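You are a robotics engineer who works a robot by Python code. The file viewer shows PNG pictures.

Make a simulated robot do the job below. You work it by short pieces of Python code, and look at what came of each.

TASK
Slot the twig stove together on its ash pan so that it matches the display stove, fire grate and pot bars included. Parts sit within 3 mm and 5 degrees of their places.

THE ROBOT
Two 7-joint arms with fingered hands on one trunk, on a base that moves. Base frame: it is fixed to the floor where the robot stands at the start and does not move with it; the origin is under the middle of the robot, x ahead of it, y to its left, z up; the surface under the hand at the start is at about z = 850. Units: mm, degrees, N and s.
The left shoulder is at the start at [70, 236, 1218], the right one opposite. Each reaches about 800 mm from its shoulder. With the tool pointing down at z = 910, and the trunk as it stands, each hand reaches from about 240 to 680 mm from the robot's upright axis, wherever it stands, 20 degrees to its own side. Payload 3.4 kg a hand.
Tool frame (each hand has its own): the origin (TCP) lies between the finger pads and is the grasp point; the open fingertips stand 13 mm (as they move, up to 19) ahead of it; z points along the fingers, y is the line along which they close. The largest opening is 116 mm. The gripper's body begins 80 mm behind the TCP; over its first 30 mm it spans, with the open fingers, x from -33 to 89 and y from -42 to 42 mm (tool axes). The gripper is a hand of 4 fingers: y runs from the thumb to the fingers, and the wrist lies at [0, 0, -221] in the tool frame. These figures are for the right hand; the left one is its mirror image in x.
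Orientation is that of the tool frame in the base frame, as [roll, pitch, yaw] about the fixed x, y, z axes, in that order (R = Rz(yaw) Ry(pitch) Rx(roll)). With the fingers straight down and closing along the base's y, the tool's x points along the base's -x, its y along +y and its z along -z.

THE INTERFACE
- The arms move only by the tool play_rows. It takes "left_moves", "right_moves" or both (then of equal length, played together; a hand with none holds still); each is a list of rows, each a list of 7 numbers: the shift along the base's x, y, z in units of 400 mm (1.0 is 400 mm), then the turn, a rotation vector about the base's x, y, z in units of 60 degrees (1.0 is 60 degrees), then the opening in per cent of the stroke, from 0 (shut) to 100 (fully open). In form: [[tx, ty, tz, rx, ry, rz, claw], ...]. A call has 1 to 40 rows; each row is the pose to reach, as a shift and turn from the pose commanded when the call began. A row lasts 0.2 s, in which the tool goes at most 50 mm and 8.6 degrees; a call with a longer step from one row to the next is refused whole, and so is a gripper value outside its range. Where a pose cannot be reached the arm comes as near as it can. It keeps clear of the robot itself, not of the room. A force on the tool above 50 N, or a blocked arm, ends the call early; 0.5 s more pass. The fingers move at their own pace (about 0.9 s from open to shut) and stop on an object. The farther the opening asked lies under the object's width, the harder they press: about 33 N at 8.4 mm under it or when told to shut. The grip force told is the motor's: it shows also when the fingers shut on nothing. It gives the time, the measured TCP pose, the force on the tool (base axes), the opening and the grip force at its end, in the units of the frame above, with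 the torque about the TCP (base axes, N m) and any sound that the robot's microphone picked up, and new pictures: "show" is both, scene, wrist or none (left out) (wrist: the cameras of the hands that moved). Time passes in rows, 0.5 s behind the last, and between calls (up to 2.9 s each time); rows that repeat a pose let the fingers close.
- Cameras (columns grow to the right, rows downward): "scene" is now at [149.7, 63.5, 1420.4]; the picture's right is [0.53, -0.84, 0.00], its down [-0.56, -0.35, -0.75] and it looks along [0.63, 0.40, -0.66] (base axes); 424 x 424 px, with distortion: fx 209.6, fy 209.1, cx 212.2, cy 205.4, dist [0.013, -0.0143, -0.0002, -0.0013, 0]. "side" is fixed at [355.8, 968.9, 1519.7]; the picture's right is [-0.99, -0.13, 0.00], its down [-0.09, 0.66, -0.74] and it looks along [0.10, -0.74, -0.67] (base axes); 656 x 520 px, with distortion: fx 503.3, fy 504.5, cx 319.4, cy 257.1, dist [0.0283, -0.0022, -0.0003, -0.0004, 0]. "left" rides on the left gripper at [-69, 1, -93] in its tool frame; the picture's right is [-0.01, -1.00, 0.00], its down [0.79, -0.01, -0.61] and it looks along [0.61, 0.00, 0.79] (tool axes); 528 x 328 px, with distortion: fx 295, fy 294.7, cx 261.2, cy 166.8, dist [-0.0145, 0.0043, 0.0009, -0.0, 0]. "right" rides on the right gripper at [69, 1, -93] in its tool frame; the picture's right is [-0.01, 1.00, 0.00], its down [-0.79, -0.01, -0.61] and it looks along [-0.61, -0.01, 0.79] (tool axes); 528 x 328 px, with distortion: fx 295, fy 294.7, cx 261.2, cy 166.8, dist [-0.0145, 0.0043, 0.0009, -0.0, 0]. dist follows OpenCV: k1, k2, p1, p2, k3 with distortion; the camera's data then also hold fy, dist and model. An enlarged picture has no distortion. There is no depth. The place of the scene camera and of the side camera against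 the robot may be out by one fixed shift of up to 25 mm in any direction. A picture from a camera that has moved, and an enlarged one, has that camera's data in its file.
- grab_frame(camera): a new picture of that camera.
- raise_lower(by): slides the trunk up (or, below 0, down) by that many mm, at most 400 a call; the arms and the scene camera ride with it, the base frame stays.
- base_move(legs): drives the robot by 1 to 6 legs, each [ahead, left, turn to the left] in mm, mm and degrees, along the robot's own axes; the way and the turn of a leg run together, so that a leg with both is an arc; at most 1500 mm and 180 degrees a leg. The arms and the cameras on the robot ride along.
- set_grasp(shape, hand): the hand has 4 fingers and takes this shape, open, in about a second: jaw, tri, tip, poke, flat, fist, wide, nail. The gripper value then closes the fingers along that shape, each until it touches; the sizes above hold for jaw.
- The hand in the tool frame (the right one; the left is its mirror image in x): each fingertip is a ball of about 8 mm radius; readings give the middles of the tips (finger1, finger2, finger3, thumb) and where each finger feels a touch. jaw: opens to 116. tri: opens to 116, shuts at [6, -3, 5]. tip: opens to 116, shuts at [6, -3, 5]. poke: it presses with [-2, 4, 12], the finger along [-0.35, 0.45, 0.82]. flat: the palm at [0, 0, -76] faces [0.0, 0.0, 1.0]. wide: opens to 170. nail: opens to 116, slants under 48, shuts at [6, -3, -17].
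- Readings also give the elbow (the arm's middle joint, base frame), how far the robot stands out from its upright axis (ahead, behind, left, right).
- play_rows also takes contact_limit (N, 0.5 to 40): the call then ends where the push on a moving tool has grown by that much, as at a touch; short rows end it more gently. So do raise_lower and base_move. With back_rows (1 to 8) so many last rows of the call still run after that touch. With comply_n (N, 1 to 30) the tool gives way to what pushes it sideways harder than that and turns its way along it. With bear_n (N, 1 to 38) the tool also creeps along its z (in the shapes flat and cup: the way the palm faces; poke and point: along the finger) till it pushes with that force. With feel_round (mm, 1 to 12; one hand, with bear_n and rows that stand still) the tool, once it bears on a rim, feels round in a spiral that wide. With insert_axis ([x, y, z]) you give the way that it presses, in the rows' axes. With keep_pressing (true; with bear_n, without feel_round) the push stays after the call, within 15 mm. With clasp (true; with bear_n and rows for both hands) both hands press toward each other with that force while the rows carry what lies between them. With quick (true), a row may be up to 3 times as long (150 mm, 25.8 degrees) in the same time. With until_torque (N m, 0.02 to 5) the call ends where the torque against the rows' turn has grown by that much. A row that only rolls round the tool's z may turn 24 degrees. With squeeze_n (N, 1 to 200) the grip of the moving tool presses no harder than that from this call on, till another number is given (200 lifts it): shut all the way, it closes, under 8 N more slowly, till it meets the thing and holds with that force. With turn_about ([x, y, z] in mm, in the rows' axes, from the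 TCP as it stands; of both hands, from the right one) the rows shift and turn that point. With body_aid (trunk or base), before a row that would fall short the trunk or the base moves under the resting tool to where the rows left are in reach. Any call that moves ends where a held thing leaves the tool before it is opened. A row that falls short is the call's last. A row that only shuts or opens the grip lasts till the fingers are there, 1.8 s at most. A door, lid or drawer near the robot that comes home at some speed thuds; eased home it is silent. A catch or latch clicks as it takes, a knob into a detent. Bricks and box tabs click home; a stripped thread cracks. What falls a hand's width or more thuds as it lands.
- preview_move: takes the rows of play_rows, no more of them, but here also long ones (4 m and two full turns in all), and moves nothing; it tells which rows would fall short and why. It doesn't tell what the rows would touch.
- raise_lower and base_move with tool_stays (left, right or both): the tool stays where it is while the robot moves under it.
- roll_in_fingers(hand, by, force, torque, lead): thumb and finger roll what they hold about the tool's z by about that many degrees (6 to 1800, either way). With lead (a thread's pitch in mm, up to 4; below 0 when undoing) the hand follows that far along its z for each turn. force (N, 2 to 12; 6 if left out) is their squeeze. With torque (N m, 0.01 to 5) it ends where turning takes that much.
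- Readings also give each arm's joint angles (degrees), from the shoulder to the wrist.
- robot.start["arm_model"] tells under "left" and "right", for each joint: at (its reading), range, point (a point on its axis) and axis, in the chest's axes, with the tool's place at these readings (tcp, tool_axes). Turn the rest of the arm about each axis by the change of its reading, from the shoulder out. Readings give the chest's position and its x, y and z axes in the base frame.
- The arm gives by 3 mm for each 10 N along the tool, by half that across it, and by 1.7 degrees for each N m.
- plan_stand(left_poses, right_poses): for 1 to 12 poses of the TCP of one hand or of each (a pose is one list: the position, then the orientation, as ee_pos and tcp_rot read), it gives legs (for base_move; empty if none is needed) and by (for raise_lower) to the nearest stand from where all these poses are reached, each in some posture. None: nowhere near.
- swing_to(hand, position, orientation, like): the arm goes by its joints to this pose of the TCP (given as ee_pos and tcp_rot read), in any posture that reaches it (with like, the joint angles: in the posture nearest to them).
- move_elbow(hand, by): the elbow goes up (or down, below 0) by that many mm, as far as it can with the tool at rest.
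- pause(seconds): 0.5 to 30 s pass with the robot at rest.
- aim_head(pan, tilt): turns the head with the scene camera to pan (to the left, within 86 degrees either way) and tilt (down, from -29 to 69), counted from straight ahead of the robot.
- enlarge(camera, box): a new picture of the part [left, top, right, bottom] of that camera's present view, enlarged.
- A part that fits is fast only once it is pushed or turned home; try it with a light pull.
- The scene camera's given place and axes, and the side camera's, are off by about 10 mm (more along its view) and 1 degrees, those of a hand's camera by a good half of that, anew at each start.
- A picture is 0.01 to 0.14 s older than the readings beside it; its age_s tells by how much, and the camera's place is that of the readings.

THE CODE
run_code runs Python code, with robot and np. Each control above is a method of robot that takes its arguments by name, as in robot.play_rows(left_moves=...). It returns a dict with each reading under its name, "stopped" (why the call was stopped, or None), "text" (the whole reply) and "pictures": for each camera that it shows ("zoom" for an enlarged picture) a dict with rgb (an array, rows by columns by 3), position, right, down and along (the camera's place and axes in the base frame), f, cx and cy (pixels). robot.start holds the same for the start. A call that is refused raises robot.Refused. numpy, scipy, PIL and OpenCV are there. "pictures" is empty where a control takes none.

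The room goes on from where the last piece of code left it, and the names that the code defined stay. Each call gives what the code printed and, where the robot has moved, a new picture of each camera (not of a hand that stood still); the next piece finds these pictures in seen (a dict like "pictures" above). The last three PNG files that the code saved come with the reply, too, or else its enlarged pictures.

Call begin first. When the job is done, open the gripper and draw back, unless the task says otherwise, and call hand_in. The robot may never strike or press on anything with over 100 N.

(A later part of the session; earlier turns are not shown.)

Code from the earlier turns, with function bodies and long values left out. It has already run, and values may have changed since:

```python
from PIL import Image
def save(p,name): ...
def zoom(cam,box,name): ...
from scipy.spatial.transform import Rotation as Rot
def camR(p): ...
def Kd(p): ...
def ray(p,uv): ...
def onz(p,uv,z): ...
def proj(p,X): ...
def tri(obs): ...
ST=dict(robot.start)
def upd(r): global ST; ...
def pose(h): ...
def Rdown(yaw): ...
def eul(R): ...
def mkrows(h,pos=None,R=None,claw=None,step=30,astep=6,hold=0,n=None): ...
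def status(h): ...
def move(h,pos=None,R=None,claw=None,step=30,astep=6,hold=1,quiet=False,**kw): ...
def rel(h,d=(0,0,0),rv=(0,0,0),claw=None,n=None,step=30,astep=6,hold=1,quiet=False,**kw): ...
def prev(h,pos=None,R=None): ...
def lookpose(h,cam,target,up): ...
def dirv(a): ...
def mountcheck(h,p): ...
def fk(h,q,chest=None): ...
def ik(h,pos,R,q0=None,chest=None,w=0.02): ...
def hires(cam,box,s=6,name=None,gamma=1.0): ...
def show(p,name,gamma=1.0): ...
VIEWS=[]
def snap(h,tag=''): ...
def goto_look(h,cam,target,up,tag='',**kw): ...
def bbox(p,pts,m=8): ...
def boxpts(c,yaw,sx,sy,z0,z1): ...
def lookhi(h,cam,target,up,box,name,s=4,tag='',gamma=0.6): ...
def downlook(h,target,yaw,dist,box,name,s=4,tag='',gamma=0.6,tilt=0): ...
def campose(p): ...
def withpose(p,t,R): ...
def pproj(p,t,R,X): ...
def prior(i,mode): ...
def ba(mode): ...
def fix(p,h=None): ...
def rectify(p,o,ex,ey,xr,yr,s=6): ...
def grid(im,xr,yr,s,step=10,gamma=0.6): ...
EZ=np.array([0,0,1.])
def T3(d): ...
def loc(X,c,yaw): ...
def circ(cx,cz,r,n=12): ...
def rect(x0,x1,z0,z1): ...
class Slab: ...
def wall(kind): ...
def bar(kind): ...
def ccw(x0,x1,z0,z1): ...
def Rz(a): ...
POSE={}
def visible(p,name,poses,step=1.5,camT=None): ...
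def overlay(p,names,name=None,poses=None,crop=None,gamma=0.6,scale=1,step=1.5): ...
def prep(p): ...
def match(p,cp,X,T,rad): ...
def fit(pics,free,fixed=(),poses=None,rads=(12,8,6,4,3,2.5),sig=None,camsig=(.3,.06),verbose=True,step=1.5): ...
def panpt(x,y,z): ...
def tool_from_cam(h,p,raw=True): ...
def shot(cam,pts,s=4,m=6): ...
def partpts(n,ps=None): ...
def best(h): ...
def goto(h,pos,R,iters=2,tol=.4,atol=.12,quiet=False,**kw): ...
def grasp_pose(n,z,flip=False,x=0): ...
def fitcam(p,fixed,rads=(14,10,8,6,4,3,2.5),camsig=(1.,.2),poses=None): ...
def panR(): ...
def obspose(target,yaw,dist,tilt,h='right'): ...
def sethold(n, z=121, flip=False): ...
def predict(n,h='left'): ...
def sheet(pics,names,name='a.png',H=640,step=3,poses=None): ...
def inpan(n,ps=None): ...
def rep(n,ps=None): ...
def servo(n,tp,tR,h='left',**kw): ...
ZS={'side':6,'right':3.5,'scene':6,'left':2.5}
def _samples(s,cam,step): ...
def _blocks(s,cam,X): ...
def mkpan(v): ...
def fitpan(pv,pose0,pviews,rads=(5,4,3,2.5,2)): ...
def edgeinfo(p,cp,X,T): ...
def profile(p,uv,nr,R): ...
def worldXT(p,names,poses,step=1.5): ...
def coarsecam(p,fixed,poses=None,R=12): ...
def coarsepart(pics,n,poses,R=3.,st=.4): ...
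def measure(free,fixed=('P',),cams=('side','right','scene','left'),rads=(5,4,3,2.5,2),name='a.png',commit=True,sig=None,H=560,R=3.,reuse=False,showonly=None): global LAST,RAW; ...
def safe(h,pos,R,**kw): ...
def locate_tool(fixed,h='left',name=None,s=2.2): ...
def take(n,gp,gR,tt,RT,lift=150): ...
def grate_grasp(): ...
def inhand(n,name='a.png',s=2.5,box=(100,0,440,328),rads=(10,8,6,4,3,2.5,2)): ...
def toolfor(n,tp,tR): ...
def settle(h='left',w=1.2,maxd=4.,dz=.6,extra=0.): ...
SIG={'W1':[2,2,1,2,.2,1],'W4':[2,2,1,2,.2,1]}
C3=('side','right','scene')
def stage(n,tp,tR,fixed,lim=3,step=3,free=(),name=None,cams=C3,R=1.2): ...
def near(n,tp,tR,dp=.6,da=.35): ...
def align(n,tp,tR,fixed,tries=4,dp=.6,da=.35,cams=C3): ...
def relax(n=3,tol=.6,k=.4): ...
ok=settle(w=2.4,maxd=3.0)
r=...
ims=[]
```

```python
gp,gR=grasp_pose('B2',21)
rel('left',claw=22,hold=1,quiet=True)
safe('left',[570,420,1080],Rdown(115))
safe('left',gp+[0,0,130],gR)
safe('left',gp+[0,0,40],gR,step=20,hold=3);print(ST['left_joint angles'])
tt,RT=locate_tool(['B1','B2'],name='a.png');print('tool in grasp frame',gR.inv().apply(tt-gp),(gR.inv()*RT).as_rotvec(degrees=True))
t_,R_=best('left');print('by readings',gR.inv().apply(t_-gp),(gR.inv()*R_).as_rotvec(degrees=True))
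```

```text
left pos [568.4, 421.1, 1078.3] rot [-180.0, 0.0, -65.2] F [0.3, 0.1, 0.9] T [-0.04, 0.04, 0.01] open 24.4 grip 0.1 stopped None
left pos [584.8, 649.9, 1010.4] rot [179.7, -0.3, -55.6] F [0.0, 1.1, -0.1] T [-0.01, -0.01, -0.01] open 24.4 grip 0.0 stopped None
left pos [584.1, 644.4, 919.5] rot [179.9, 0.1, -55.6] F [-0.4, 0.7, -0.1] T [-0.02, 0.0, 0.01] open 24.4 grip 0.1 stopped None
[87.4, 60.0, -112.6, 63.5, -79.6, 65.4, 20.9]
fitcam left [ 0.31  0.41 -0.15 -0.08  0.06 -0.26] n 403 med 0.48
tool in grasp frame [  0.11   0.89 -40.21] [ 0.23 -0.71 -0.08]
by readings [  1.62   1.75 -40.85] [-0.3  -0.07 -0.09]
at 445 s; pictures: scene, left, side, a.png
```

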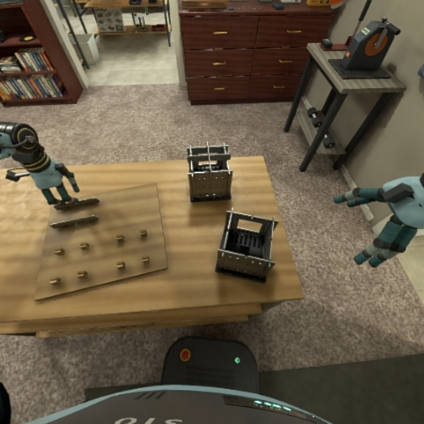

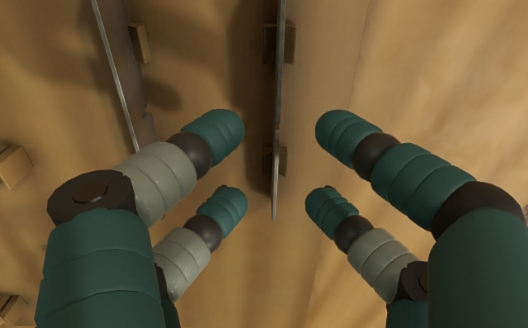

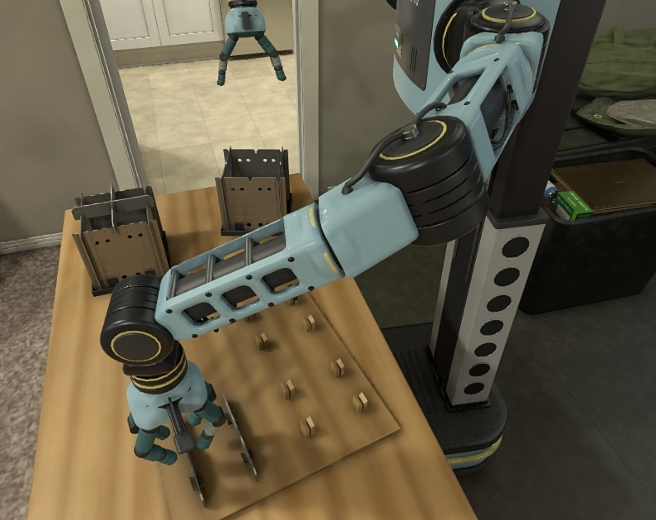

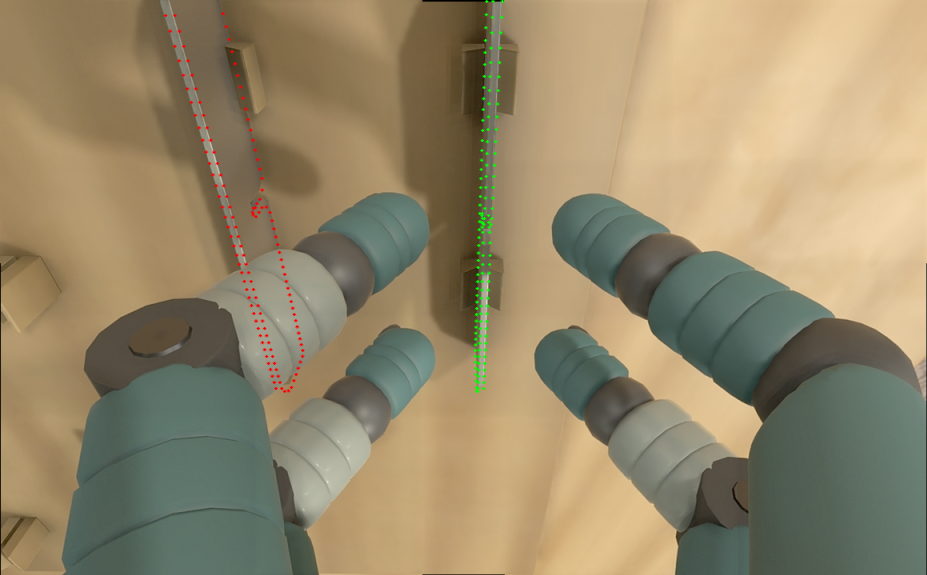

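```python
take('B2',gp,gR,(tt+t_)/2,Rot.concatenate([RT,R_]).mean(),175)
sethold('B2',20.5)
op,oR=obspose(panpt(0,0,115),135,330,-20);print(op,panR().inv().apply(op-POSE['P'][0]))
safe('right',op,oR,hold=2)
a,b=toolfor('B2',[0.4,0.5,185],Rz(90));safe('left',a,b,step=25,astep=5,hold=1);print(ST['left_joint angles'])
a,b=toolfor('B2',[0.4,0.5,148],Rz(90));safe('left',a,b,step=10,hold=3)
predict('B2');rep('B2')
F5=['P','W1','W4','W2','W3']
measure(['B2'],F5,R=3,H=500,cams=('side','right','scene','left'));
```

```text
left pos [583.5, 644.6, 880.8] rot [179.8, -0.5, -55.9] F [0.4, 0.5, -0.3] T [0.03, 0.01, 0.01] open 24.4 grip 0.0 stopped None
left pos [582.7, 645.8, 878.9] rot [179.7, -0.4, -56.0] F [-1.3, -1.7, 0.5] T [0.0, 0.04, -0.07] open 0.1 grip 33.2 stopped None
[[-18.8, 4.5, 4.4], [19.6, 5.3, 4.1], [18.8, -5.9, 3.5], [-17.7, -4.6, 3.2]] [[-18.2, 1.2, 3.4], [18.9, 0.5, 3.9], [19.0, -0.8, 3.3], [-17.6, -1.3, 3.2]]
left pos [582.5, 644.8, 910.4] rot [179.7, -0.2, -55.8] F [0.2, -0.5, 0.0] T [-0.03, 0.0, 0.02] open 0.1 grip 33.0 stopped None
[-0.12, 0.15, -0.37]
left pos [583.7, 646.6, 1056.3] rot [-179.9, 0.0, -55.8] F [-0.2, 0.1, -0.4] T [0.02, 0.02, 0.01] open 0.1 grip 33.3 stopped None
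[-0.34, -0.11, -0.12] [[-19.1, 5.5, 4.2], [19.6, 5.3, 4.1], [18.8, -5.9, 3.5], [-17.7, -4.6, 3.2]] [[-18.4, 0.9, 4.5], [19.2, 1.9, 4.3], [19.2, -1.6, 3.7], [-18.5, -1.1, 3.2]]
[ 742.18  -45.81 1079.07] [ 111.26 -143.78  229.65]
right pos [741.5, -47.4, 1079.0] rot [179.9, 19.9, -45.2] F [0.1, -0.4, 0.0] T [-0.01, 0.0, 0.01] open 115.7 grip 0.0 stopped None
left pos [614.4, 83.5, 1053.1] rot [-179.4, 0.3, -83.0] F [0.0, -0.2, -1.3] T [0.03, 0.0, 0.01] open 0.1 grip 32.4 stopped None
[103.0, 3.8, -103.2, 92.8, -80.1, 77.4, 78.6]
left pos [615.8, 83.9, 1017.5] rot [179.9, 0.0, -83.3] F [0.6, -0.3, -0.8] T [-0.02, 0.01, -0.01] open 0.1 grip 32.5 stopped None
B2 in pan: base [  1.46   0.89 148.1 ] ypr [89.84  0.06  0.15]
s0:B2 n158 0.24 | s0:P n589 0.31 | s0:W1 n497 0.59 | s0:W4 n371 0.69 | s0:W2 n467 0.11 | s0:W3 n416 0.15 | r1:B2 n191 0.26 | r1:P n595 0.25 | r1:W1 n370 0.44 | r1:W4 n493 0.37 | r1:W2 n685 0.43 | r1:W3 n241 0.28 | s2:B2 n209 0.23 | s2:P n345 0.13 | s2:W1 n426 0.43 | s2:W4 n324 0.14 | s2:W2 n237 0.26 | s2:W3 n577 0.34 | l3:B2 n195 0.40 | l3:P n15 1.10 | l3:W1 n88 0.52 | l3:W4 n81 0.76 | l3:W2 n266 0.47 | l3:W3 n296 0.47
B2 [616.9   84.   997.36] ypr [97.34 -1.03 -2.49] d [-0.66 -0.46 -0.36 -2.64 -1.1   0.54] sd [0.16 0.06 0.12 0.19 0.14 0.05]
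B2 in pan: base [  2.56   0.2  147.94] ypr [90.4  -1.03 -2.49]
at 467 s; pictures: scene, right, left, side, a.png
```

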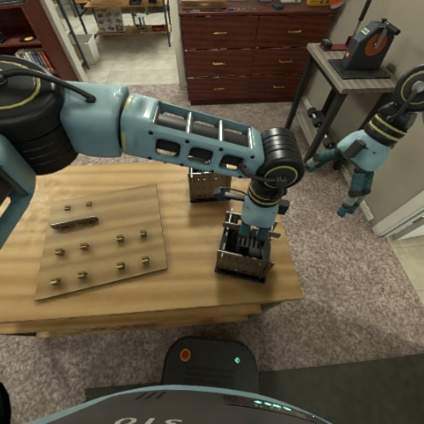

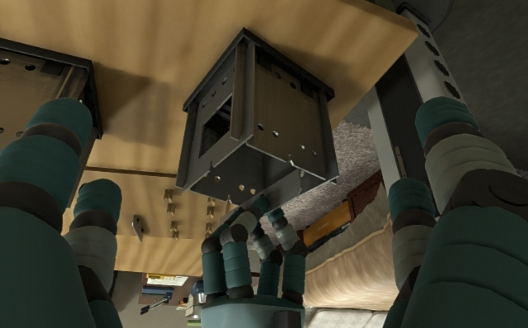

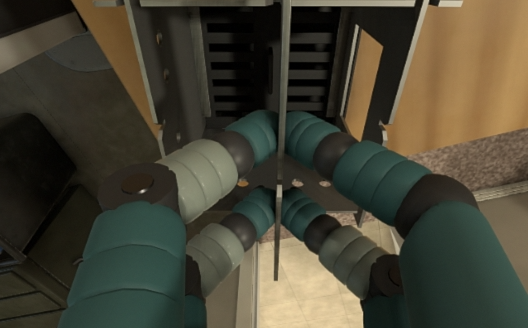

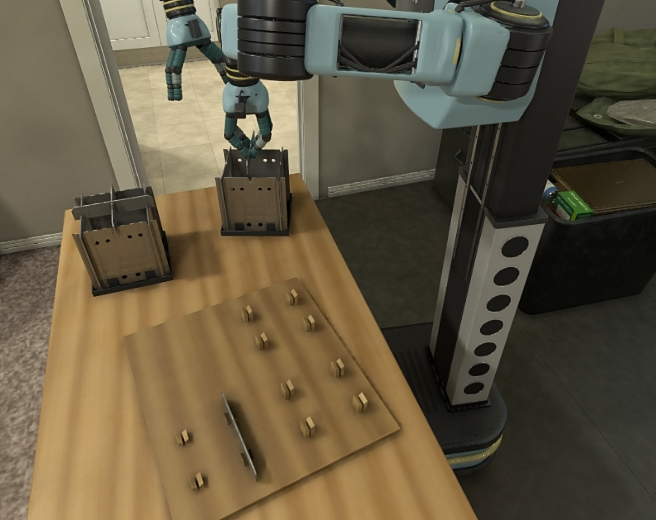

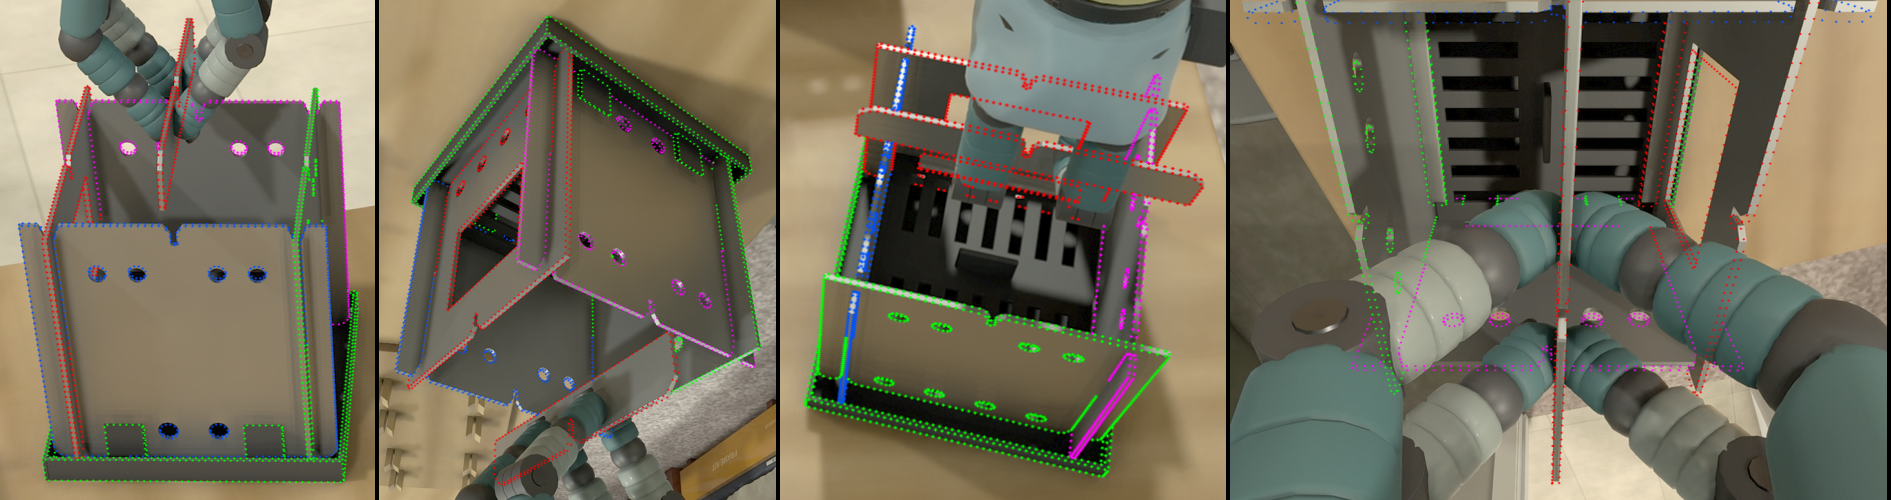

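```python
measure(['B2'],F5,R=1,cams=C3,reuse=True,name=None)
ok=align('B2',[0.4,.5,137],Rz(90),F5,tries=3,dp=.6,da=.9)
print(ok)
if ok:
    ok=stage('B2',[0.4,.5,125.5],inpan('B2')[1],F5,step=1,lim=2.5,name='a.png')
```

```text
s0:B2 n157 0.20 | s0:P n589 0.31 | s0:W1 n496 0.57 | s0:W4 n370 0.68 | s0:W2 n467 0.10 | s0:W3 n416 0.15 | r1:B2 n191 0.21 | r1:P n595 0.25 | r1:W1 n370 0.45 | r1:W4 n493 0.37 | r1:W2 n685 0.43 | r1:W3 n241 0.27 | s2:B2 n207 0.22 | s2:P n344 0.13 | s2:W1 n427 0.42 | s2:W4 n323 0.13 | s2:W2 n236 0.25 | s2:W3 n578 0.34
B2 [616.86  84.   997.28] ypr [97.25 -1.04 -2.18] d [ 0.08  0.04 -0.01  0.31 -0.01 -0.09] sd [0.16 0.08 0.12 0.33 0.14 0.07]
B2 in pan: base [  2.52   0.21 147.86] ypr [90.31 -1.04 -2.18]
shift [ -1.42   0.5  -10.84] turn [-1.3   2.03 -0.29]
left pos [613.9, 84.7, 1006.0] rot [177.5, -1.0, -83.4] F [-0.6, -0.9, -0.2] T [0.0, 0.01, 0.02] open 0.1 grip 32.9 stopped None
meanF [0.0, -0.4, -0.36]
s0:B2 n161 0.16 | s0:P n577 0.30 | s0:W1 n502 0.55 | s0:W4 n334 0.65 | s0:W2 n440 0.10 | s0:W3 n416 0.15 | r1:B2 n200 0.26 | r1:P n599 0.23 | r1:W1 n361 0.45 | r1:W4 n481 0.37 | r1:W2 n692 0.43 | r1:W3 n302 0.29 | s2:B2 n199 0.22 | s2:P n332 0.14 | s2:W1 n426 0.40 | s2:W4 n355 0.21 | s2:W2 n236 0.30 | s2:W3 n582 0.35
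B2 [614.65  83.71 987.02] ypr [96.98  0.13  0.17] d [-0.   -0.06  0.1   0.17  0.13  0.05] sd [0.16 0.08 0.13 0.34 0.14 0.07]
B2 in pan: base [  0.3    0.19 137.6 ] ypr [90.05  0.13  0.17]
   off [-0.1  -0.31  0.6 ] [-0.13  0.17  0.05]
True
shift [  0.07   0.32 -12.1 ] turn [-0. -0.  0.]
left pos [612.3, 84.5, 994.4] rot [177.7, -0.9, -83.6] F [0.2, 0.9, 0.1] T [0.01, 0.0, -0.02] open 0.1 grip 33.1 stopped None
meanF [0.59, -0.03, -0.8]
s0:B2 n149 0.17 | s0:P n587 0.30 | s0:W1 n514 0.52 | s0:W4 n304 0.65 | s0:W2 n439 0.11 | s0:W3 n405 0.15 | r1:B2 n181 0.33 | r1:P n597 0.22 | r1:W1 n341 0.45 | r1:W4 n476 0.36 | r1:W2 n674 0.44 | r1:W3 n347 0.38 | s2:B2 n200 0.16 | s2:P n319 0.14 | s2:W1 n424 0.42 | s2:W4 n392 0.19 | s2:W2 n257 0.32 | s2:W3 n579 0.36
B2 [614.22  83.87 974.87] ypr [96.8   0.05  0.1 ] d [ 0.23  0.08  0.03 -0.07 -0.08 -0.18] sd [0.16 0.08 0.14 0.34 0.17 0.08]
B2 in pan: base [ -0.11   0.4  125.45] ypr [89.86  0.05  0.1 ]
at 472 s; pictures: scene, left, side, a.png
```

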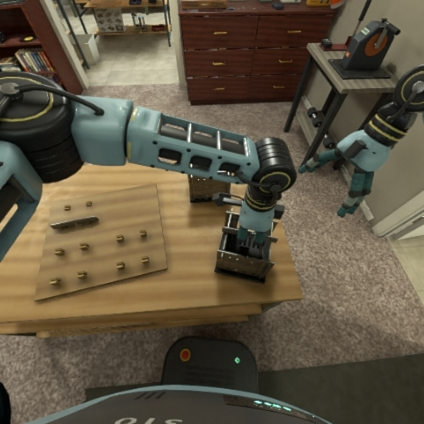

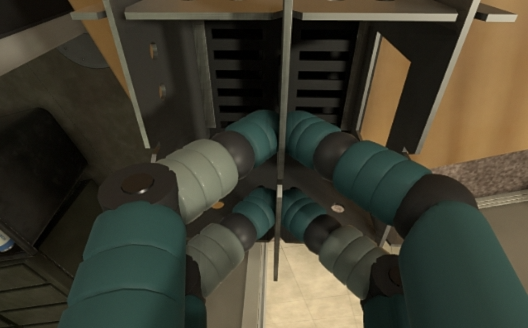

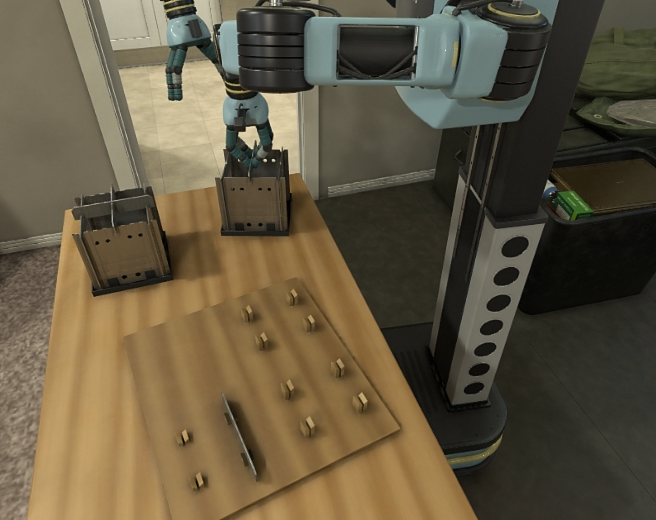

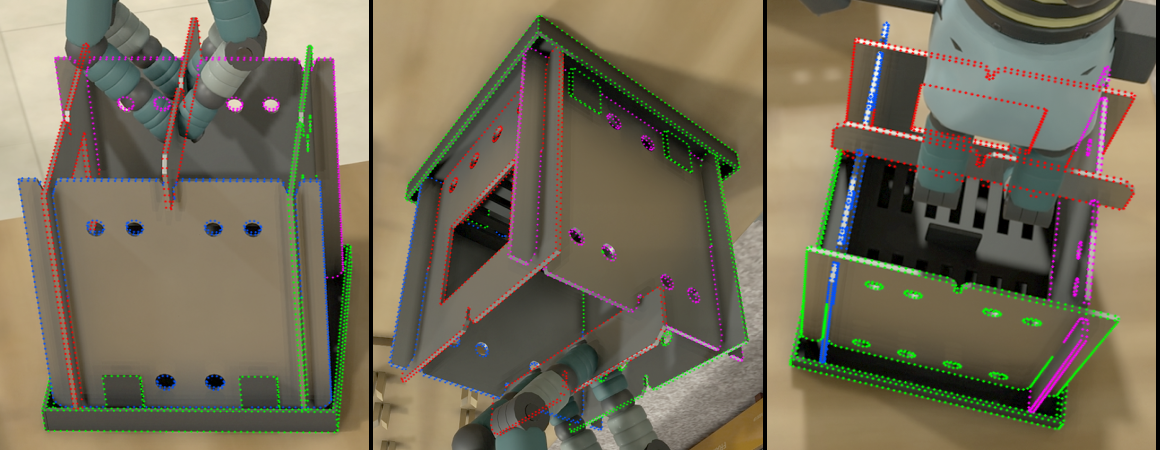

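```python
ok=settle(w=0.5,maxd=4.2,extra=.9);print(ok)
if ok:
    relax(1,tol=.9,k=.25)
    rel('left',claw=5,hold=5,quiet=True);rel('left',claw=22,hold=3,quiet=True)
    r=rel('left',[0,0,40],step=8,hold=1,contact_limit=4);assert not r['stopped']
    safe('left',panpt(0,40,250),Rdown(96.9),hold=3)
    POSE['B2']=(panpt(.2,.4,123.3),panR()*Rz(90))
    measure(['B2'],F5,R=1.5,cams=C3,H=450)
```

```text
0.6 [0.47, -0.23, -0.34] [0.0, -0.02, -0.01]
1.2 [0.42, 0.13, -0.28] [0.0, -0.01, 0.0]
1.8 [0.66, 0.09, 0.01] [0.0, -0.01, 0.02]
2.4 [0.44, 0.12, 0.34] [0.01, -0.02, 0.03]
3.0 [0.59, -0.22, 2.63] [0.03, 0.03, -0.01]
True
F [ 0.63 -0.03  2.54] [0.03, -0.02, 0.03]
left pos [614.6, 84.4, 1031.9] rot [177.6, -0.9, -83.3] F [0.0, 0.3, -0.7] T [-0.04, -0.05, 0.03] open 24.3 grip 0.1 stopped None
left pos [609.6, 123.6, 1100.4] rot [-179.9, -0.1, -83.1] F [0.0, 0.6, -1.0] T [-0.04, -0.01, -0.02] open 24.3 grip 0.1 stopped None
s0:B2 n287 0.14 | s0:P n597 0.31 | s0:W1 n494 0.61 | s0:W4 n430 0.69 | s0:W2 n465 0.11 | s0:W3 n402 0.14 | r1:B2 n306 0.39 | r1:P n595 0.27 | r1:W1 n362 0.41 | r1:W4 n442 0.36 | r1:W2 n680 0.43 | r1:W3 n404 0.31 | s2:B2 n285 0.19 | s2:P n331 0.21 | s2:W1 n362 0.45 | s2:W4 n410 0.18 | s2:W2 n436 0.33 | s2:W3 n574 0.36
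B2 [614.18  84.02 972.64] ypr [96.77  0.13  0.37] d [ 0.06  0.18  0.02  0.37  0.12 -0.16] sd [0.14 0.07 0.1  0.27 0.13 0.07]
B2 in pan: base [ -0.13   0.55 123.22] ypr [89.84  0.13  0.37]
at 489 s; pictures: scene, left, side, a.png
```

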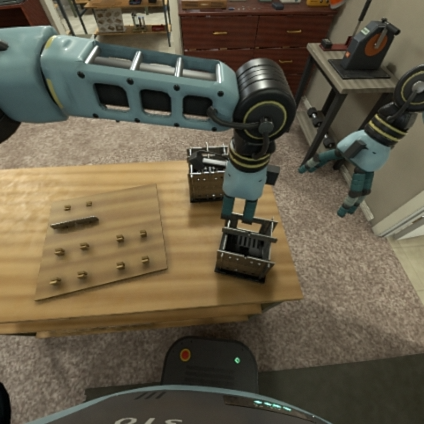

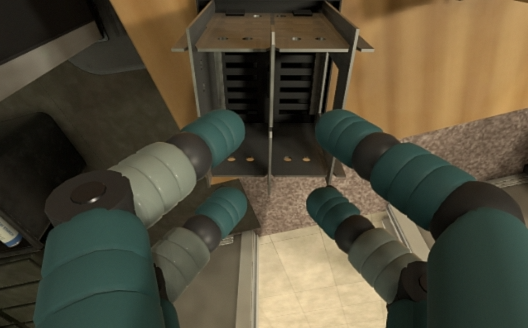

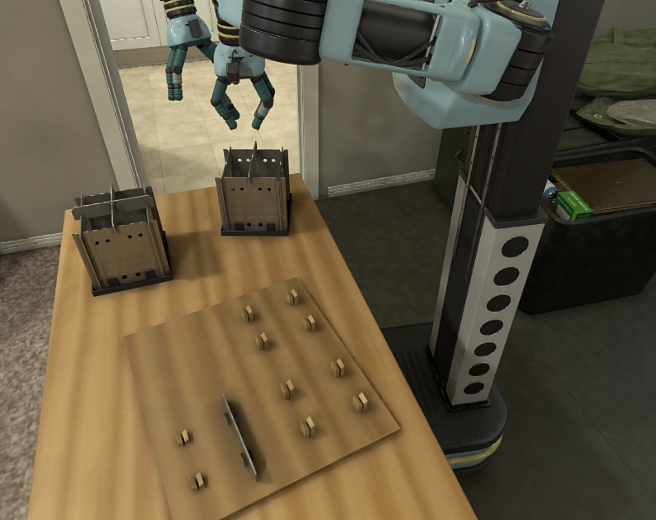

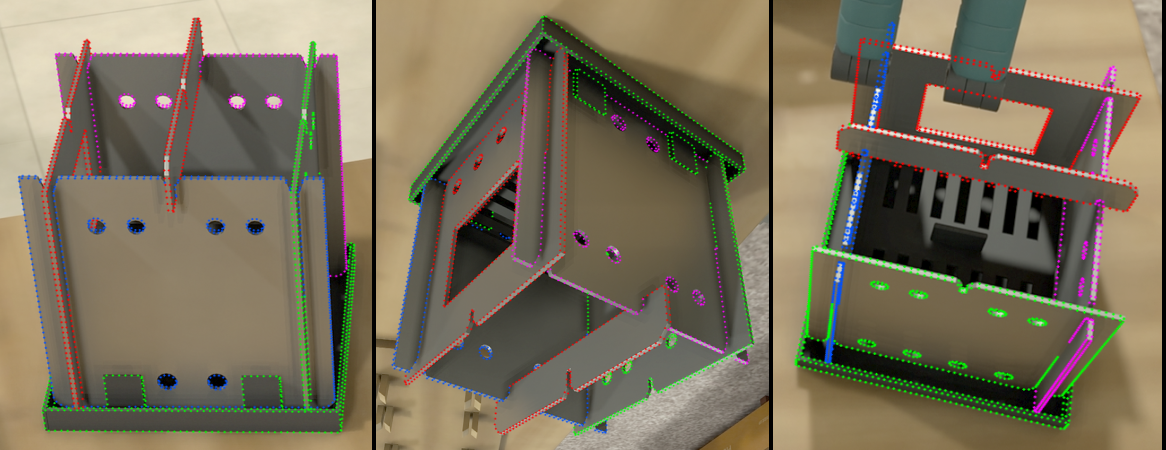

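```python
gp,gR=grasp_pose('B1',21)
safe('left',[560,420,1080],Rdown(115))
safe('left',gp+[0,0,130],gR)
safe('left',gp+[0,0,40],gR,step=20,hold=3);print(ST['left_joint angles'])
tt,RT=locate_tool(['B1'],name='a.png');print('tool in grasp frame',gR.inv().apply(tt-gp),(gR.inv()*RT).as_rotvec(degrees=True))
t_,R_=best('left');print('by readings',gR.inv().apply(t_-gp),(gR.inv()*R_).as_rotvec(degrees=True))
```

```text
left pos [559.7, 419.2, 1079.1] rot [-179.9, -0.3, -65.3] F [0.0, 0.0, -0.2] T [-0.01, -0.02, -0.04] open 24.3 grip 0.1 stopped None
left pos [523.4, 607.1, 1008.6] rot [179.6, 0.1, -55.3] F [-0.3, 0.0, 0.3] T [-0.01, 0.01, 0.0] open 24.3 grip 0.0 stopped None
left pos [526.0, 608.4, 920.4] rot [179.7, -0.1, -55.7] F [0.0, 0.6, 0.3] T [0.01, -0.01, 0.02] open 24.3 grip 0.0 stopped None
[89.9, 73.8, -114.5, 86.5, -88.7, 63.7, 31.6]
fitcam left [ 0.03  0.08  0.03 -0.03  0.05  0.01] n 254 med 0.31
tool in grasp frame [ -1.    -1.76 -40.03] [-0.3  -0.09  0.02]
by readings [ -0.79  -1.57 -40.28] [-0.28 -0.07  0.06]
at 497 s; pictures: scene, left, side, a.png
```

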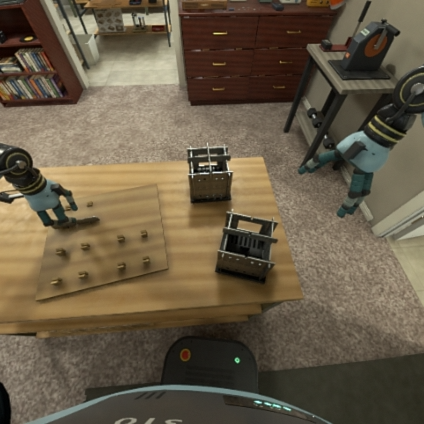

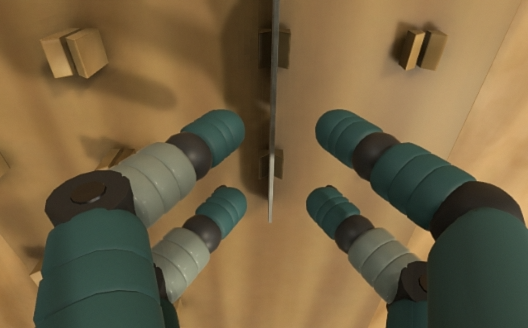

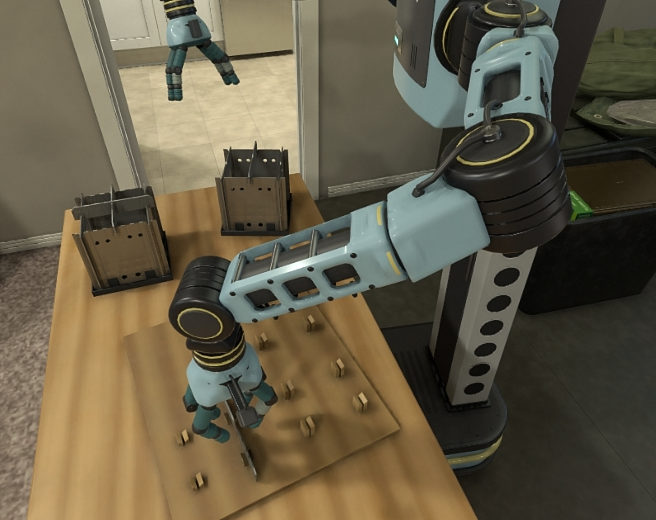

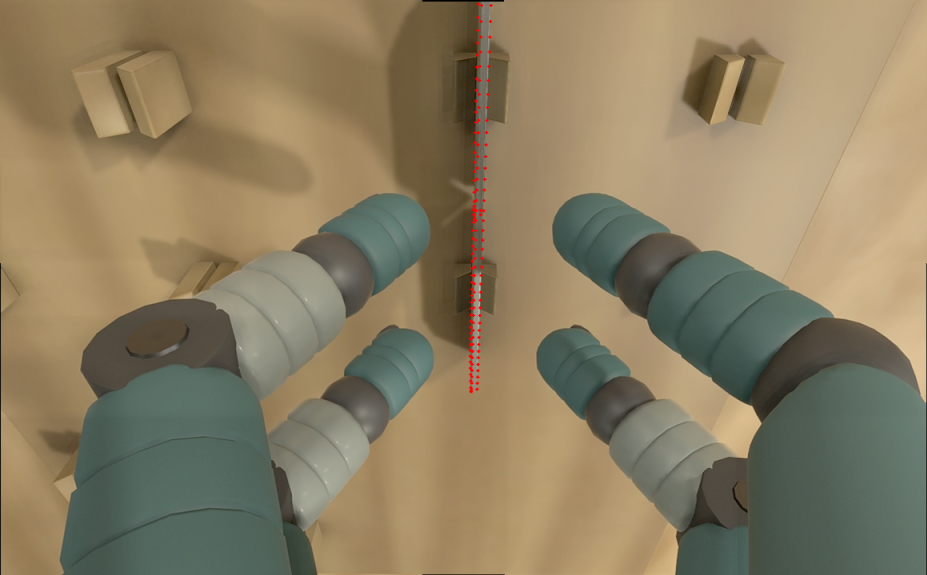

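```python
take('B1',gp,gR,(tt+t_)/2,Rot.concatenate([RT,R_]).mean(),185)
sethold('B1',20.5)
safe('left',[570,330,1065],Rdown(60),step=25,astep=5)
a,b=toolfor('B1',[0,0.5,195],Rz(0));safe('left',a,b,step=25,astep=5,hold=1);print(ST['left_joint angles'])
a,b=toolfor('B1',[0,0.5,162],Rz(0));safe('left',a,b,step=10,hold=3)
predict('B1');rep('B1')
F6=F5+['B2']
measure(['B1'],F6,R=3,H=500,cams=C3);
```

```text
left pos [525.3, 605.8, 881.0] rot [-179.7, -0.5, -55.9] F [0.9, -0.1, -0.7] T [0.01, 0.01, 0.03] open 24.3 grip 0.1 stopped None
left pos [525.4, 605.8, 880.2] rot [-179.7, -0.5, -55.9] F [-0.4, -0.5, -0.1] T [0.03, 0.03, -0.01] open 0.1 grip 32.9 stopped None
[[-18.5, 6.4, 3.9], [18.8, 6.1, 2.9], [18.9, -4.9, 3.7], [-17.6, -4.8, 2.8]] [[-19.2, 2.6, 3.8], [18.7, 1.9, 3.6], [19.2, 0.7, 4.1], [-18.2, 0.2, 3.2]]
left pos [525.3, 606.1, 910.2] rot [-179.8, -0.6, -55.9] F [0.2, -0.2, -0.7] T [0.03, 0.02, 0.04] open 0.1 grip 32.5 stopped None
[0.15, 0.01, -0.44]
left pos [525.7, 606.1, 1065.6] rot [-179.8, -0.2, -55.5] F [0.2, -0.4, -0.5] T [0.06, 0.01, -0.07] open 0.3 grip 33.6 stopped None
[-0.15, -0.04, -0.27] [[-18.5, 6.4, 3.9], [18.8, 6.1, 2.9], [18.9, -4.9, 3.7], [-17.6, -4.8, 2.8]] [[-18.9, 0.6, 2.9], [19.5, 2.3, 3.1], [19.2, 0.4, 4.4], [-18.2, -1.2, 2.9]]
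left pos [569.7, 327.7, 1065.6] rot [180.0, -0.4, -120.2] F [-0.9, 0.3, -1.1] T [0.0, -0.01, -0.01] open 0.4 grip 33.0 stopped None
left pos [615.4, 85.1, 1065.7] rot [-179.7, -0.1, -173.3] F [0.6, 0.0, 0.2] T [0.01, -0.01, 0.0] open 0.4 grip 32.7 stopped None
[96.5, 5.4, -95.7, 92.6, -85.7, 84.2, -11.7]
left pos [614.3, 83.9, 1030.5] rot [179.8, 0.1, -173.0] F [0.6, -0.6, -0.3] T [0.02, 0.01, 0.03] open 0.0 grip 32.8 stopped None
B1 in pan: base [ -0.54   0.7  160.1 ] ypr [ 0.15 -0.11  0.22]
s0:B1 n317 0.43 | s0:P n584 0.31 | s0:W1 n499 0.62 | s0:W4 n268 0.67 | s0:W2 n434 0.12 | s0:W3 n367 0.16 | s0:B2 n214 0.13 | r1:B1 n219 0.21 | r1:P n585 0.23 | r1:W1 n273 0.56 | r1:W4 n447 0.31 | r1:W2 n678 0.46 | r1:W3 n378 0.30 | r1:B2 n235 0.36 | s2:B1 n119 0.21 | s2:P n312 0.11 | s2:W1 n428 0.46 | s2:W4 n291 0.18 | s2:W2 n215 0.57 | s2:W3 n564 0.33 | s2:B2 n161 0.23
B1 [ 614.86   84.11 1010.14] ypr [ 6.61 -0.81 -0.66] d [-0.05 -0.06  0.01 -0.88 -0.7  -0.48] sd [0.11 0.11 0.08 0.4  0.09 0.11]
B1 in pan: base [  0.55   0.56 160.71] ypr [-0.33 -0.81 -0.66]
at 517 s; pictures: scene, left, side, a.png
```

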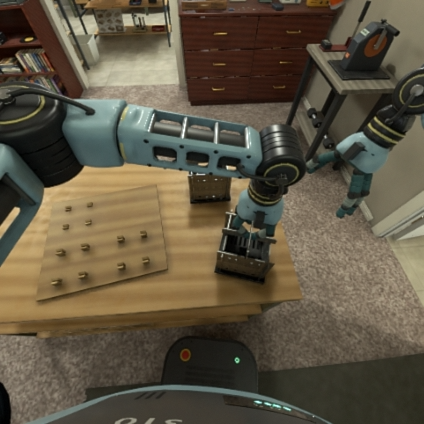

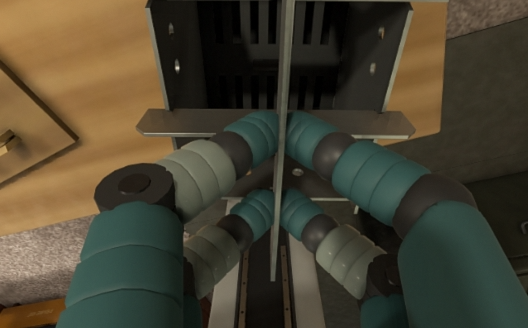

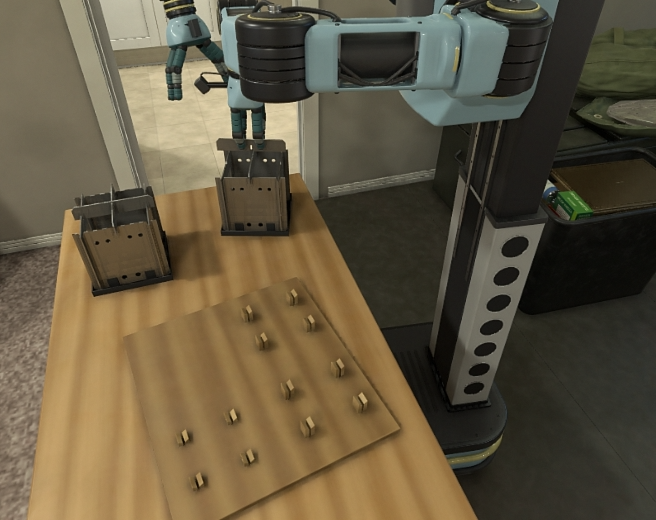

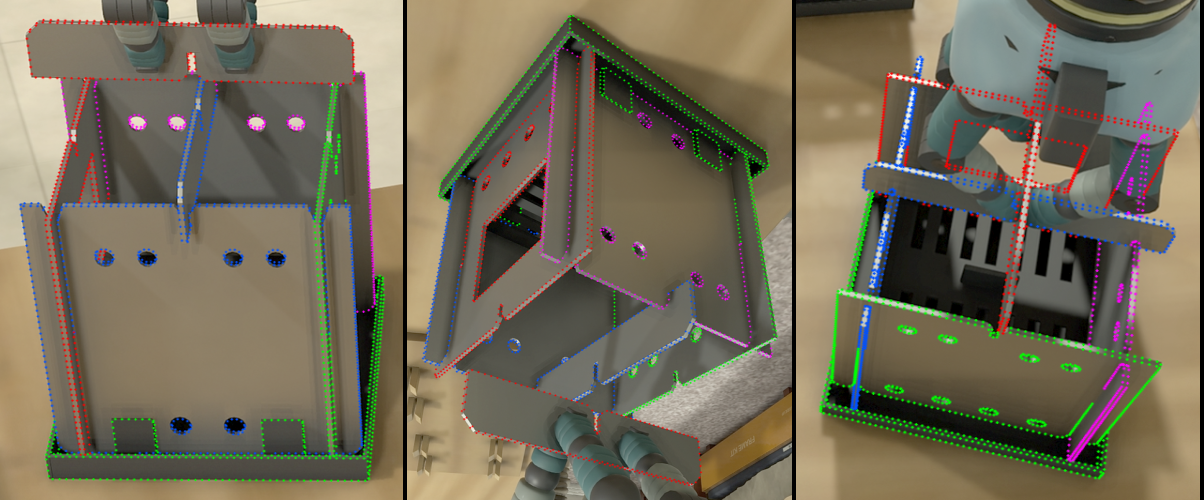

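```python
ok=align('B1',[-0.15,.5,152.5],Rz(0),F6,tries=3,dp=.55,da=.7);print(ok)
if ok: ok=stage('B1',[-0.15,.5,138.5],inpan('B1')[1],F6,step=1,lim=2.5)
if ok: ok=stage('B1',[-0.15,.5,125.5],inpan('B1')[1],F6,step=1,lim=2.5,name='a.png')
```

```text
shift [-0.37 -0.35 -8.21] turn [0.56 0.88 0.33]
left pos [612.1, 84.0, 1021.1] rot [179.1, -0.6, -172.8] F [-0.5, -0.2, -0.4] T [-0.02, -0.03, -0.02] open 0.0 grip 32.7 stopped None
meanF [0.03, 0.04, -0.83]
s0:B1 n316 0.52 | s0:P n603 0.30 | s0:W1 n503 0.61 | s0:W4 n243 0.67 | s0:W2 n409 0.12 | s0:W3 n347 0.14 | s0:B2 n213 0.17 | r1:B1 n201 0.13 | r1:P n580 0.22 | r1:W1 n257 0.56 | r1:W4 n450 0.32 | r1:W2 n669 0.47 | r1:W3 n341 0.29 | r1:B2 n210 0.30 | s2:B1 n125 0.26 | s2:P n317 0.11 | s2:W1 n427 0.46 | s2:W4 n281 0.17 | s2:W2 n190 0.32 | s2:W3 n555 0.34 | s2:B2 n147 0.24
B1 [ 613.27   83.69 1001.6 ] ypr [ 6.85  0.01 -0.02] d [-0.18  0.25 -0.22 -0.02  0.01 -0.09] sd [0.12 0.1  0.08 0.4  0.09 0.11]
B1 in pan: base [ -1.08   0.33 152.18] ypr [-0.09  0.01 -0.02]
   off [-0.93 -0.17 -0.32] [-0.02  0.01 -0.09]
shift [0.91 0.27 0.32] turn [ 0.02 -0.    0.06]
left pos [612.1, 84.2, 1022.2] rot [179.1, -0.6, -172.7] F [0.9, 0.1, -0.6] T [0.04, -0.04, -0.01] open 0.0 grip 32.9 stopped None
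meanF [-0.08, -0.14, -0.36]
s0:B1 n315 0.53 | s0:P n609 0.30 | s0:W1 n508 0.61 | s0:W4 n241 0.65 | s0:W2 n412 0.12 | s0:W3 n352 0.14 | s0:B2 n217 0.18 | r1:B1 n200 0.12 | r1:P n595 0.21 | r1:W1 n255 0.60 | r1:W4 n446 0.31 | r1:W2 n667 0.47 | r1:W3 n348 0.29 | r1:B2 n209 0.31 | s2:B1 n128 0.22 | s2:P n322 0.12 | s2:W1 n426 0.46 | s2:W4 n283 0.18 | s2:W2 n192 0.31 | s2:W3 n557 0.34 | s2:B2 n144 0.23
B1 [ 614.26   83.91 1001.79] ypr [ 6.84 -0.01 -0.  ] d [-0.01  0.04 -0.03  0.   -0.02 -0.07] sd [0.12 0.1  0.08 0.39 0.09 0.11]
B1 in pan: base [ -0.07   0.43 152.37] ypr [-0.1  -0.01 -0.  ]
   off [ 0.08 -0.07 -0.13] [-0.   -0.01 -0.1 ]
True
shift [ -0.08   0.06 -13.87] turn [ 0.  0. -0.]
left pos [612.9, 84.3, 1008.9] rot [179.1, -0.6, -172.8] F [0.0, 0.0, -0.3] T [0.0, 0.02, -0.03] open 0.0 grip 32.8 stopped None
meanF [-0.07, -0.16, -0.58]
s0:B1 n314 0.63 | s0:P n614 0.29 | s0:W1 n497 0.60 | s0:W4 n194 0.64 | s0:W2 n404 0.13 | s0:W3 n340 0.17 | s0:B2 n189 0.30 | r1:B1 n204 0.20 | r1:P n574 0.23 | r1:W1 n229 0.58 | r1:W4 n445 0.35 | r1:W2 n626 0.49 | r1:W3 n313 0.31 | r1:B2 n195 0.31 | s2:B1 n108 0.21 | s2:P n308 0.10 | s2:W1 n429 0.48 | s2:W4 n287 0.13 | s2:W2 n149 0.26 | s2:W3 n569 0.33 | s2:B2 n158 0.22
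B1 [614.1   83.86 987.89] ypr [ 6.82 -0.02 -0.08] d [-0.01 -0.17  0.05 -0.07 -0.01 -0.02] sd [0.12 0.11 0.08 0.4  0.09 0.11]
B1 in pan: base [ -0.23   0.4  138.47] ypr [-0.11 -0.02 -0.08]
shift [  0.07   0.11 -12.97] turn [-0. -0. -0.]
left pos [613.6, 85.2, 996.5] rot [179.1, -0.6, -172.8] F [0.8, -0.1, -1.0] T [0.0, -0.02, 0.03] open 0.0 grip 33.3 stopped None
meanF [0.11, -0.42, -0.99]
s0:B1 n280 0.68 | s0:P n605 0.31 | s0:W1 n497 0.60 | s0:W4 n302 0.68 | s0:W2 n420 0.13 | s0:W3 n352 0.19 | s0:B2 n181 0.20 | r1:B1 n162 0.25 | r1:P n600 0.22 | r1:W1 n284 0.47 | r1:W4 n481 0.31 | r1:W2 n636 0.43 | r1:W3 n295 0.35 | r1:B2 n158 0.28 | s2:B1 n119 0.27 | s2:P n322 0.13 | s2:W1 n418 0.45 | s2:W4 n268 0.12 | s2:W2 n121 0.20 | s2:W3 n556 0.31 | s2:B2 n147 0.27
B1 [614.36  84.26 975.48] ypr [ 6.9  -0.04 -0.14] d [ 0.09 -0.1   0.16 -0.06 -0.02  0.07] sd [0.13 0.11 0.1  0.43 0.12 0.12]
B1 in pan: base [  0.07   0.77 126.06] ypr [-0.04 -0.04 -0.14]
at 527 s; pictures: scene, left, side, a.png
```

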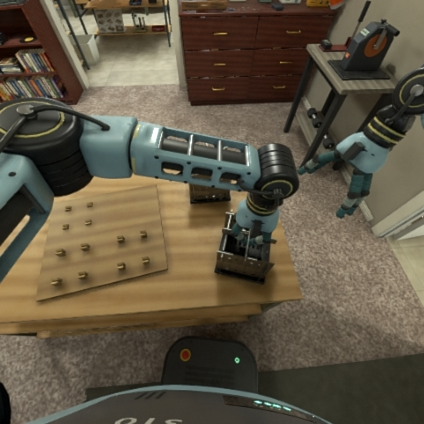

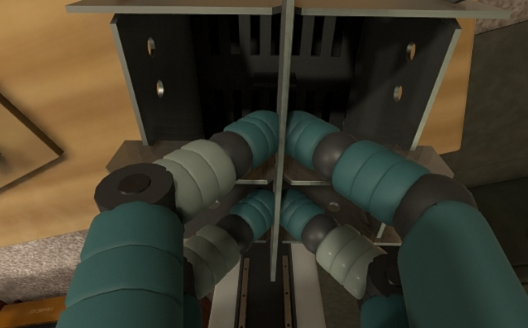

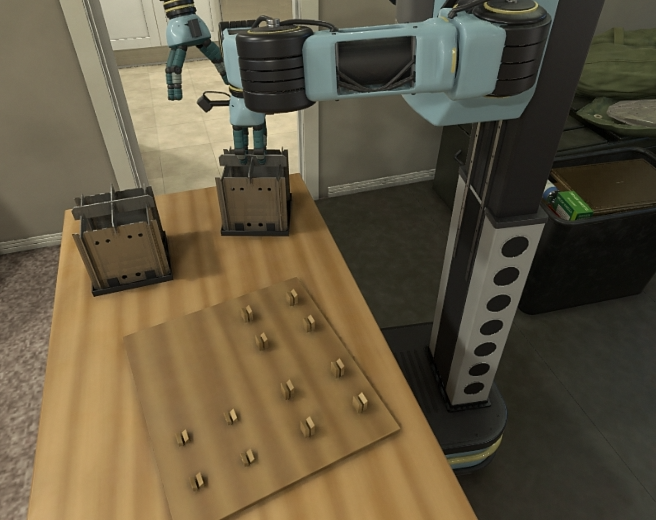

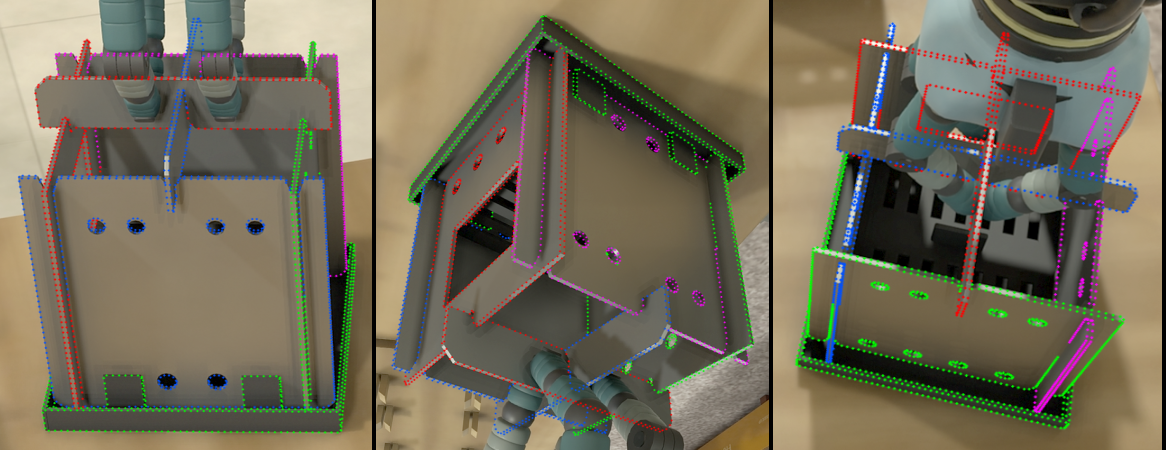

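```python
ok=settle(w=0.5,maxd=4.8,extra=.9);print(ok)
if ok:
    relax(1,tol=.9,k=.25)
    rel('left',claw=5,hold=5,quiet=True);rel('left',claw=22,hold=3,quiet=True)
    r=rel('left',[0,0,45],step=8,hold=1,contact_limit=4);assert not r['stopped']
    safe('left',panpt(0,20,260),Rdown(6.9),hold=1)
    safe('left',[500,420,1150],Rdown(50),claw=100,hold=3)
    POSE['B1']=(panpt(0,.6,123.3),panR())
    measure(['B1','B2','W1','W4','W2','W3'],['P'],R=1,cams=C3,H=480,sig=SIG)
```

```text
0.6 [0.08, -0.34, -0.31] [-0.01, 0.01, 0.04]
1.2 [0.09, -0.38, -0.63] [-0.02, -0.03, 0.01]
1.8 [-0.14, -0.58, -0.56] [0.0, 0.01, 0.04]
2.4 [0.29, -0.63, -0.58] [0.0, 0.01, 0.02]
3.0 [0.14, 1.0, 2.22] [-0.03, 0.01, -0.01]
True
F [-0.11  0.8   2.51] [0.0, -0.01, 0.01]
left pos [614.6, 84.3, 1037.8] rot [179.2, -0.6, -172.7] F [0.0, 0.5, -0.2] T [0.02, -0.02, -0.01] open 25.5 grip 0.1 stopped None
left pos [611.7, 103.5, 1109.1] rot [-179.6, 0.1, -172.8] F [0.2, 1.0, -0.1] T [0.02, -0.03, 0.02] open 25.5 grip 0.2 stopped None
left pos [500.5, 420.0, 1149.8] rot [179.6, 0.0, -130.1] F [0.0, 0.0, 0.0] T [-0.01, 0.01, 0.0] open 115.6 grip 0.0 stopped None
s0:B1 n122 0.61 | s0:B2 n67 0.35 | s0:W1 n359 0.35 | s0:W4 n128 0.78 | s0:W2 n268 0.17 | s0:W3 n203 0.11 | s0:P n431 0.28 | r1:B1 n275 0.18 | r1:B2 n260 0.37 | r1:W1 n341 0.33 | r1:W4 n467 0.25 | r1:W2 n656 0.22 | r1:W3 n350 0.20 | r1:P n596 0.20 | s2:B1 n261 0.17 | s2:B2 n257 0.20 | s2:W1 n467 0.53 | s2:W4 n429 0.20 | s2:W2 n529 0.29 | s2:W3 n543 0.38 | s2:P n327 0.11
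B1 [614.3   84.03 972.6 ] ypr [6.74 0.   0.06] d [-0.07  0.01  0.21  0.06  0.   -0.19] sd [0.15 0.13 0.13 0.35 0.12 0.1 ]
B2 [614.04  83.97 972.41] ypr [96.72  0.19  0.27] d [-0.09  0.11 -0.04 -0.1   0.07 -0.06] sd [0.19 0.12 0.15 0.36 0.15 0.09]
W1 [607.98 139.09 852.51] ypr [-172.89   -0.01   -0.43] d [ 0.02 -0.31  0.15 -0.47  0.02 -0.  ] sd [0.1  0.13 0.12 0.1  0.08 0.09]
W4 [621.16  28.7  852.67] ypr [ 7.   -0.02 -0.6 ] d [-0.21  0.18 -0.08  0.07 -0.07  0.01] sd [0.12 0.13 0.15 0.1  0.09 0.08]
W2 [668.93  90.49 852.59] ypr [96.81 -0.   -0.07] d [ 0.06  0.11 -0.2  -0.1  -0.07 -0.06] sd [0.14 0.08 0.15 0.06 0.11 0.06]
W3 [559.26  77.4  852.45] ypr [-83.24   0.05  -0.06] d [ 0.12 -0.01 -0.02  0.06 -0.08  0.  ] sd [0.12 0.09 0.16 0.08 0.1  0.07]
B1 in pan: base [ -0.02   0.55 123.18] ypr [-0.19  0.    0.06]
B2 in pan: base [ -0.28   0.53 122.99] ypr [89.78  0.19  0.27]
W1 in pan: base [ 0.36 55.97  3.09] ypr [-179.82   -0.01   -0.43] top [  0.4   55.   133.08]
W4 in pan: base [  0.12 -55.2    3.25] ypr [ 0.07 -0.02 -0.6 ] top [  0.07 -53.84 133.24]
W2 in pan: base [54.99  0.37  3.17] ypr [89.87 -0.   -0.07] top [ 54.85   0.36 133.17]
W3 in pan: base [-55.45   0.61   3.03] ypr [-90.17   0.05  -0.06] top [-55.31   0.5  133.03]
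at 548 s; pictures: scene, left, side, a.png
```

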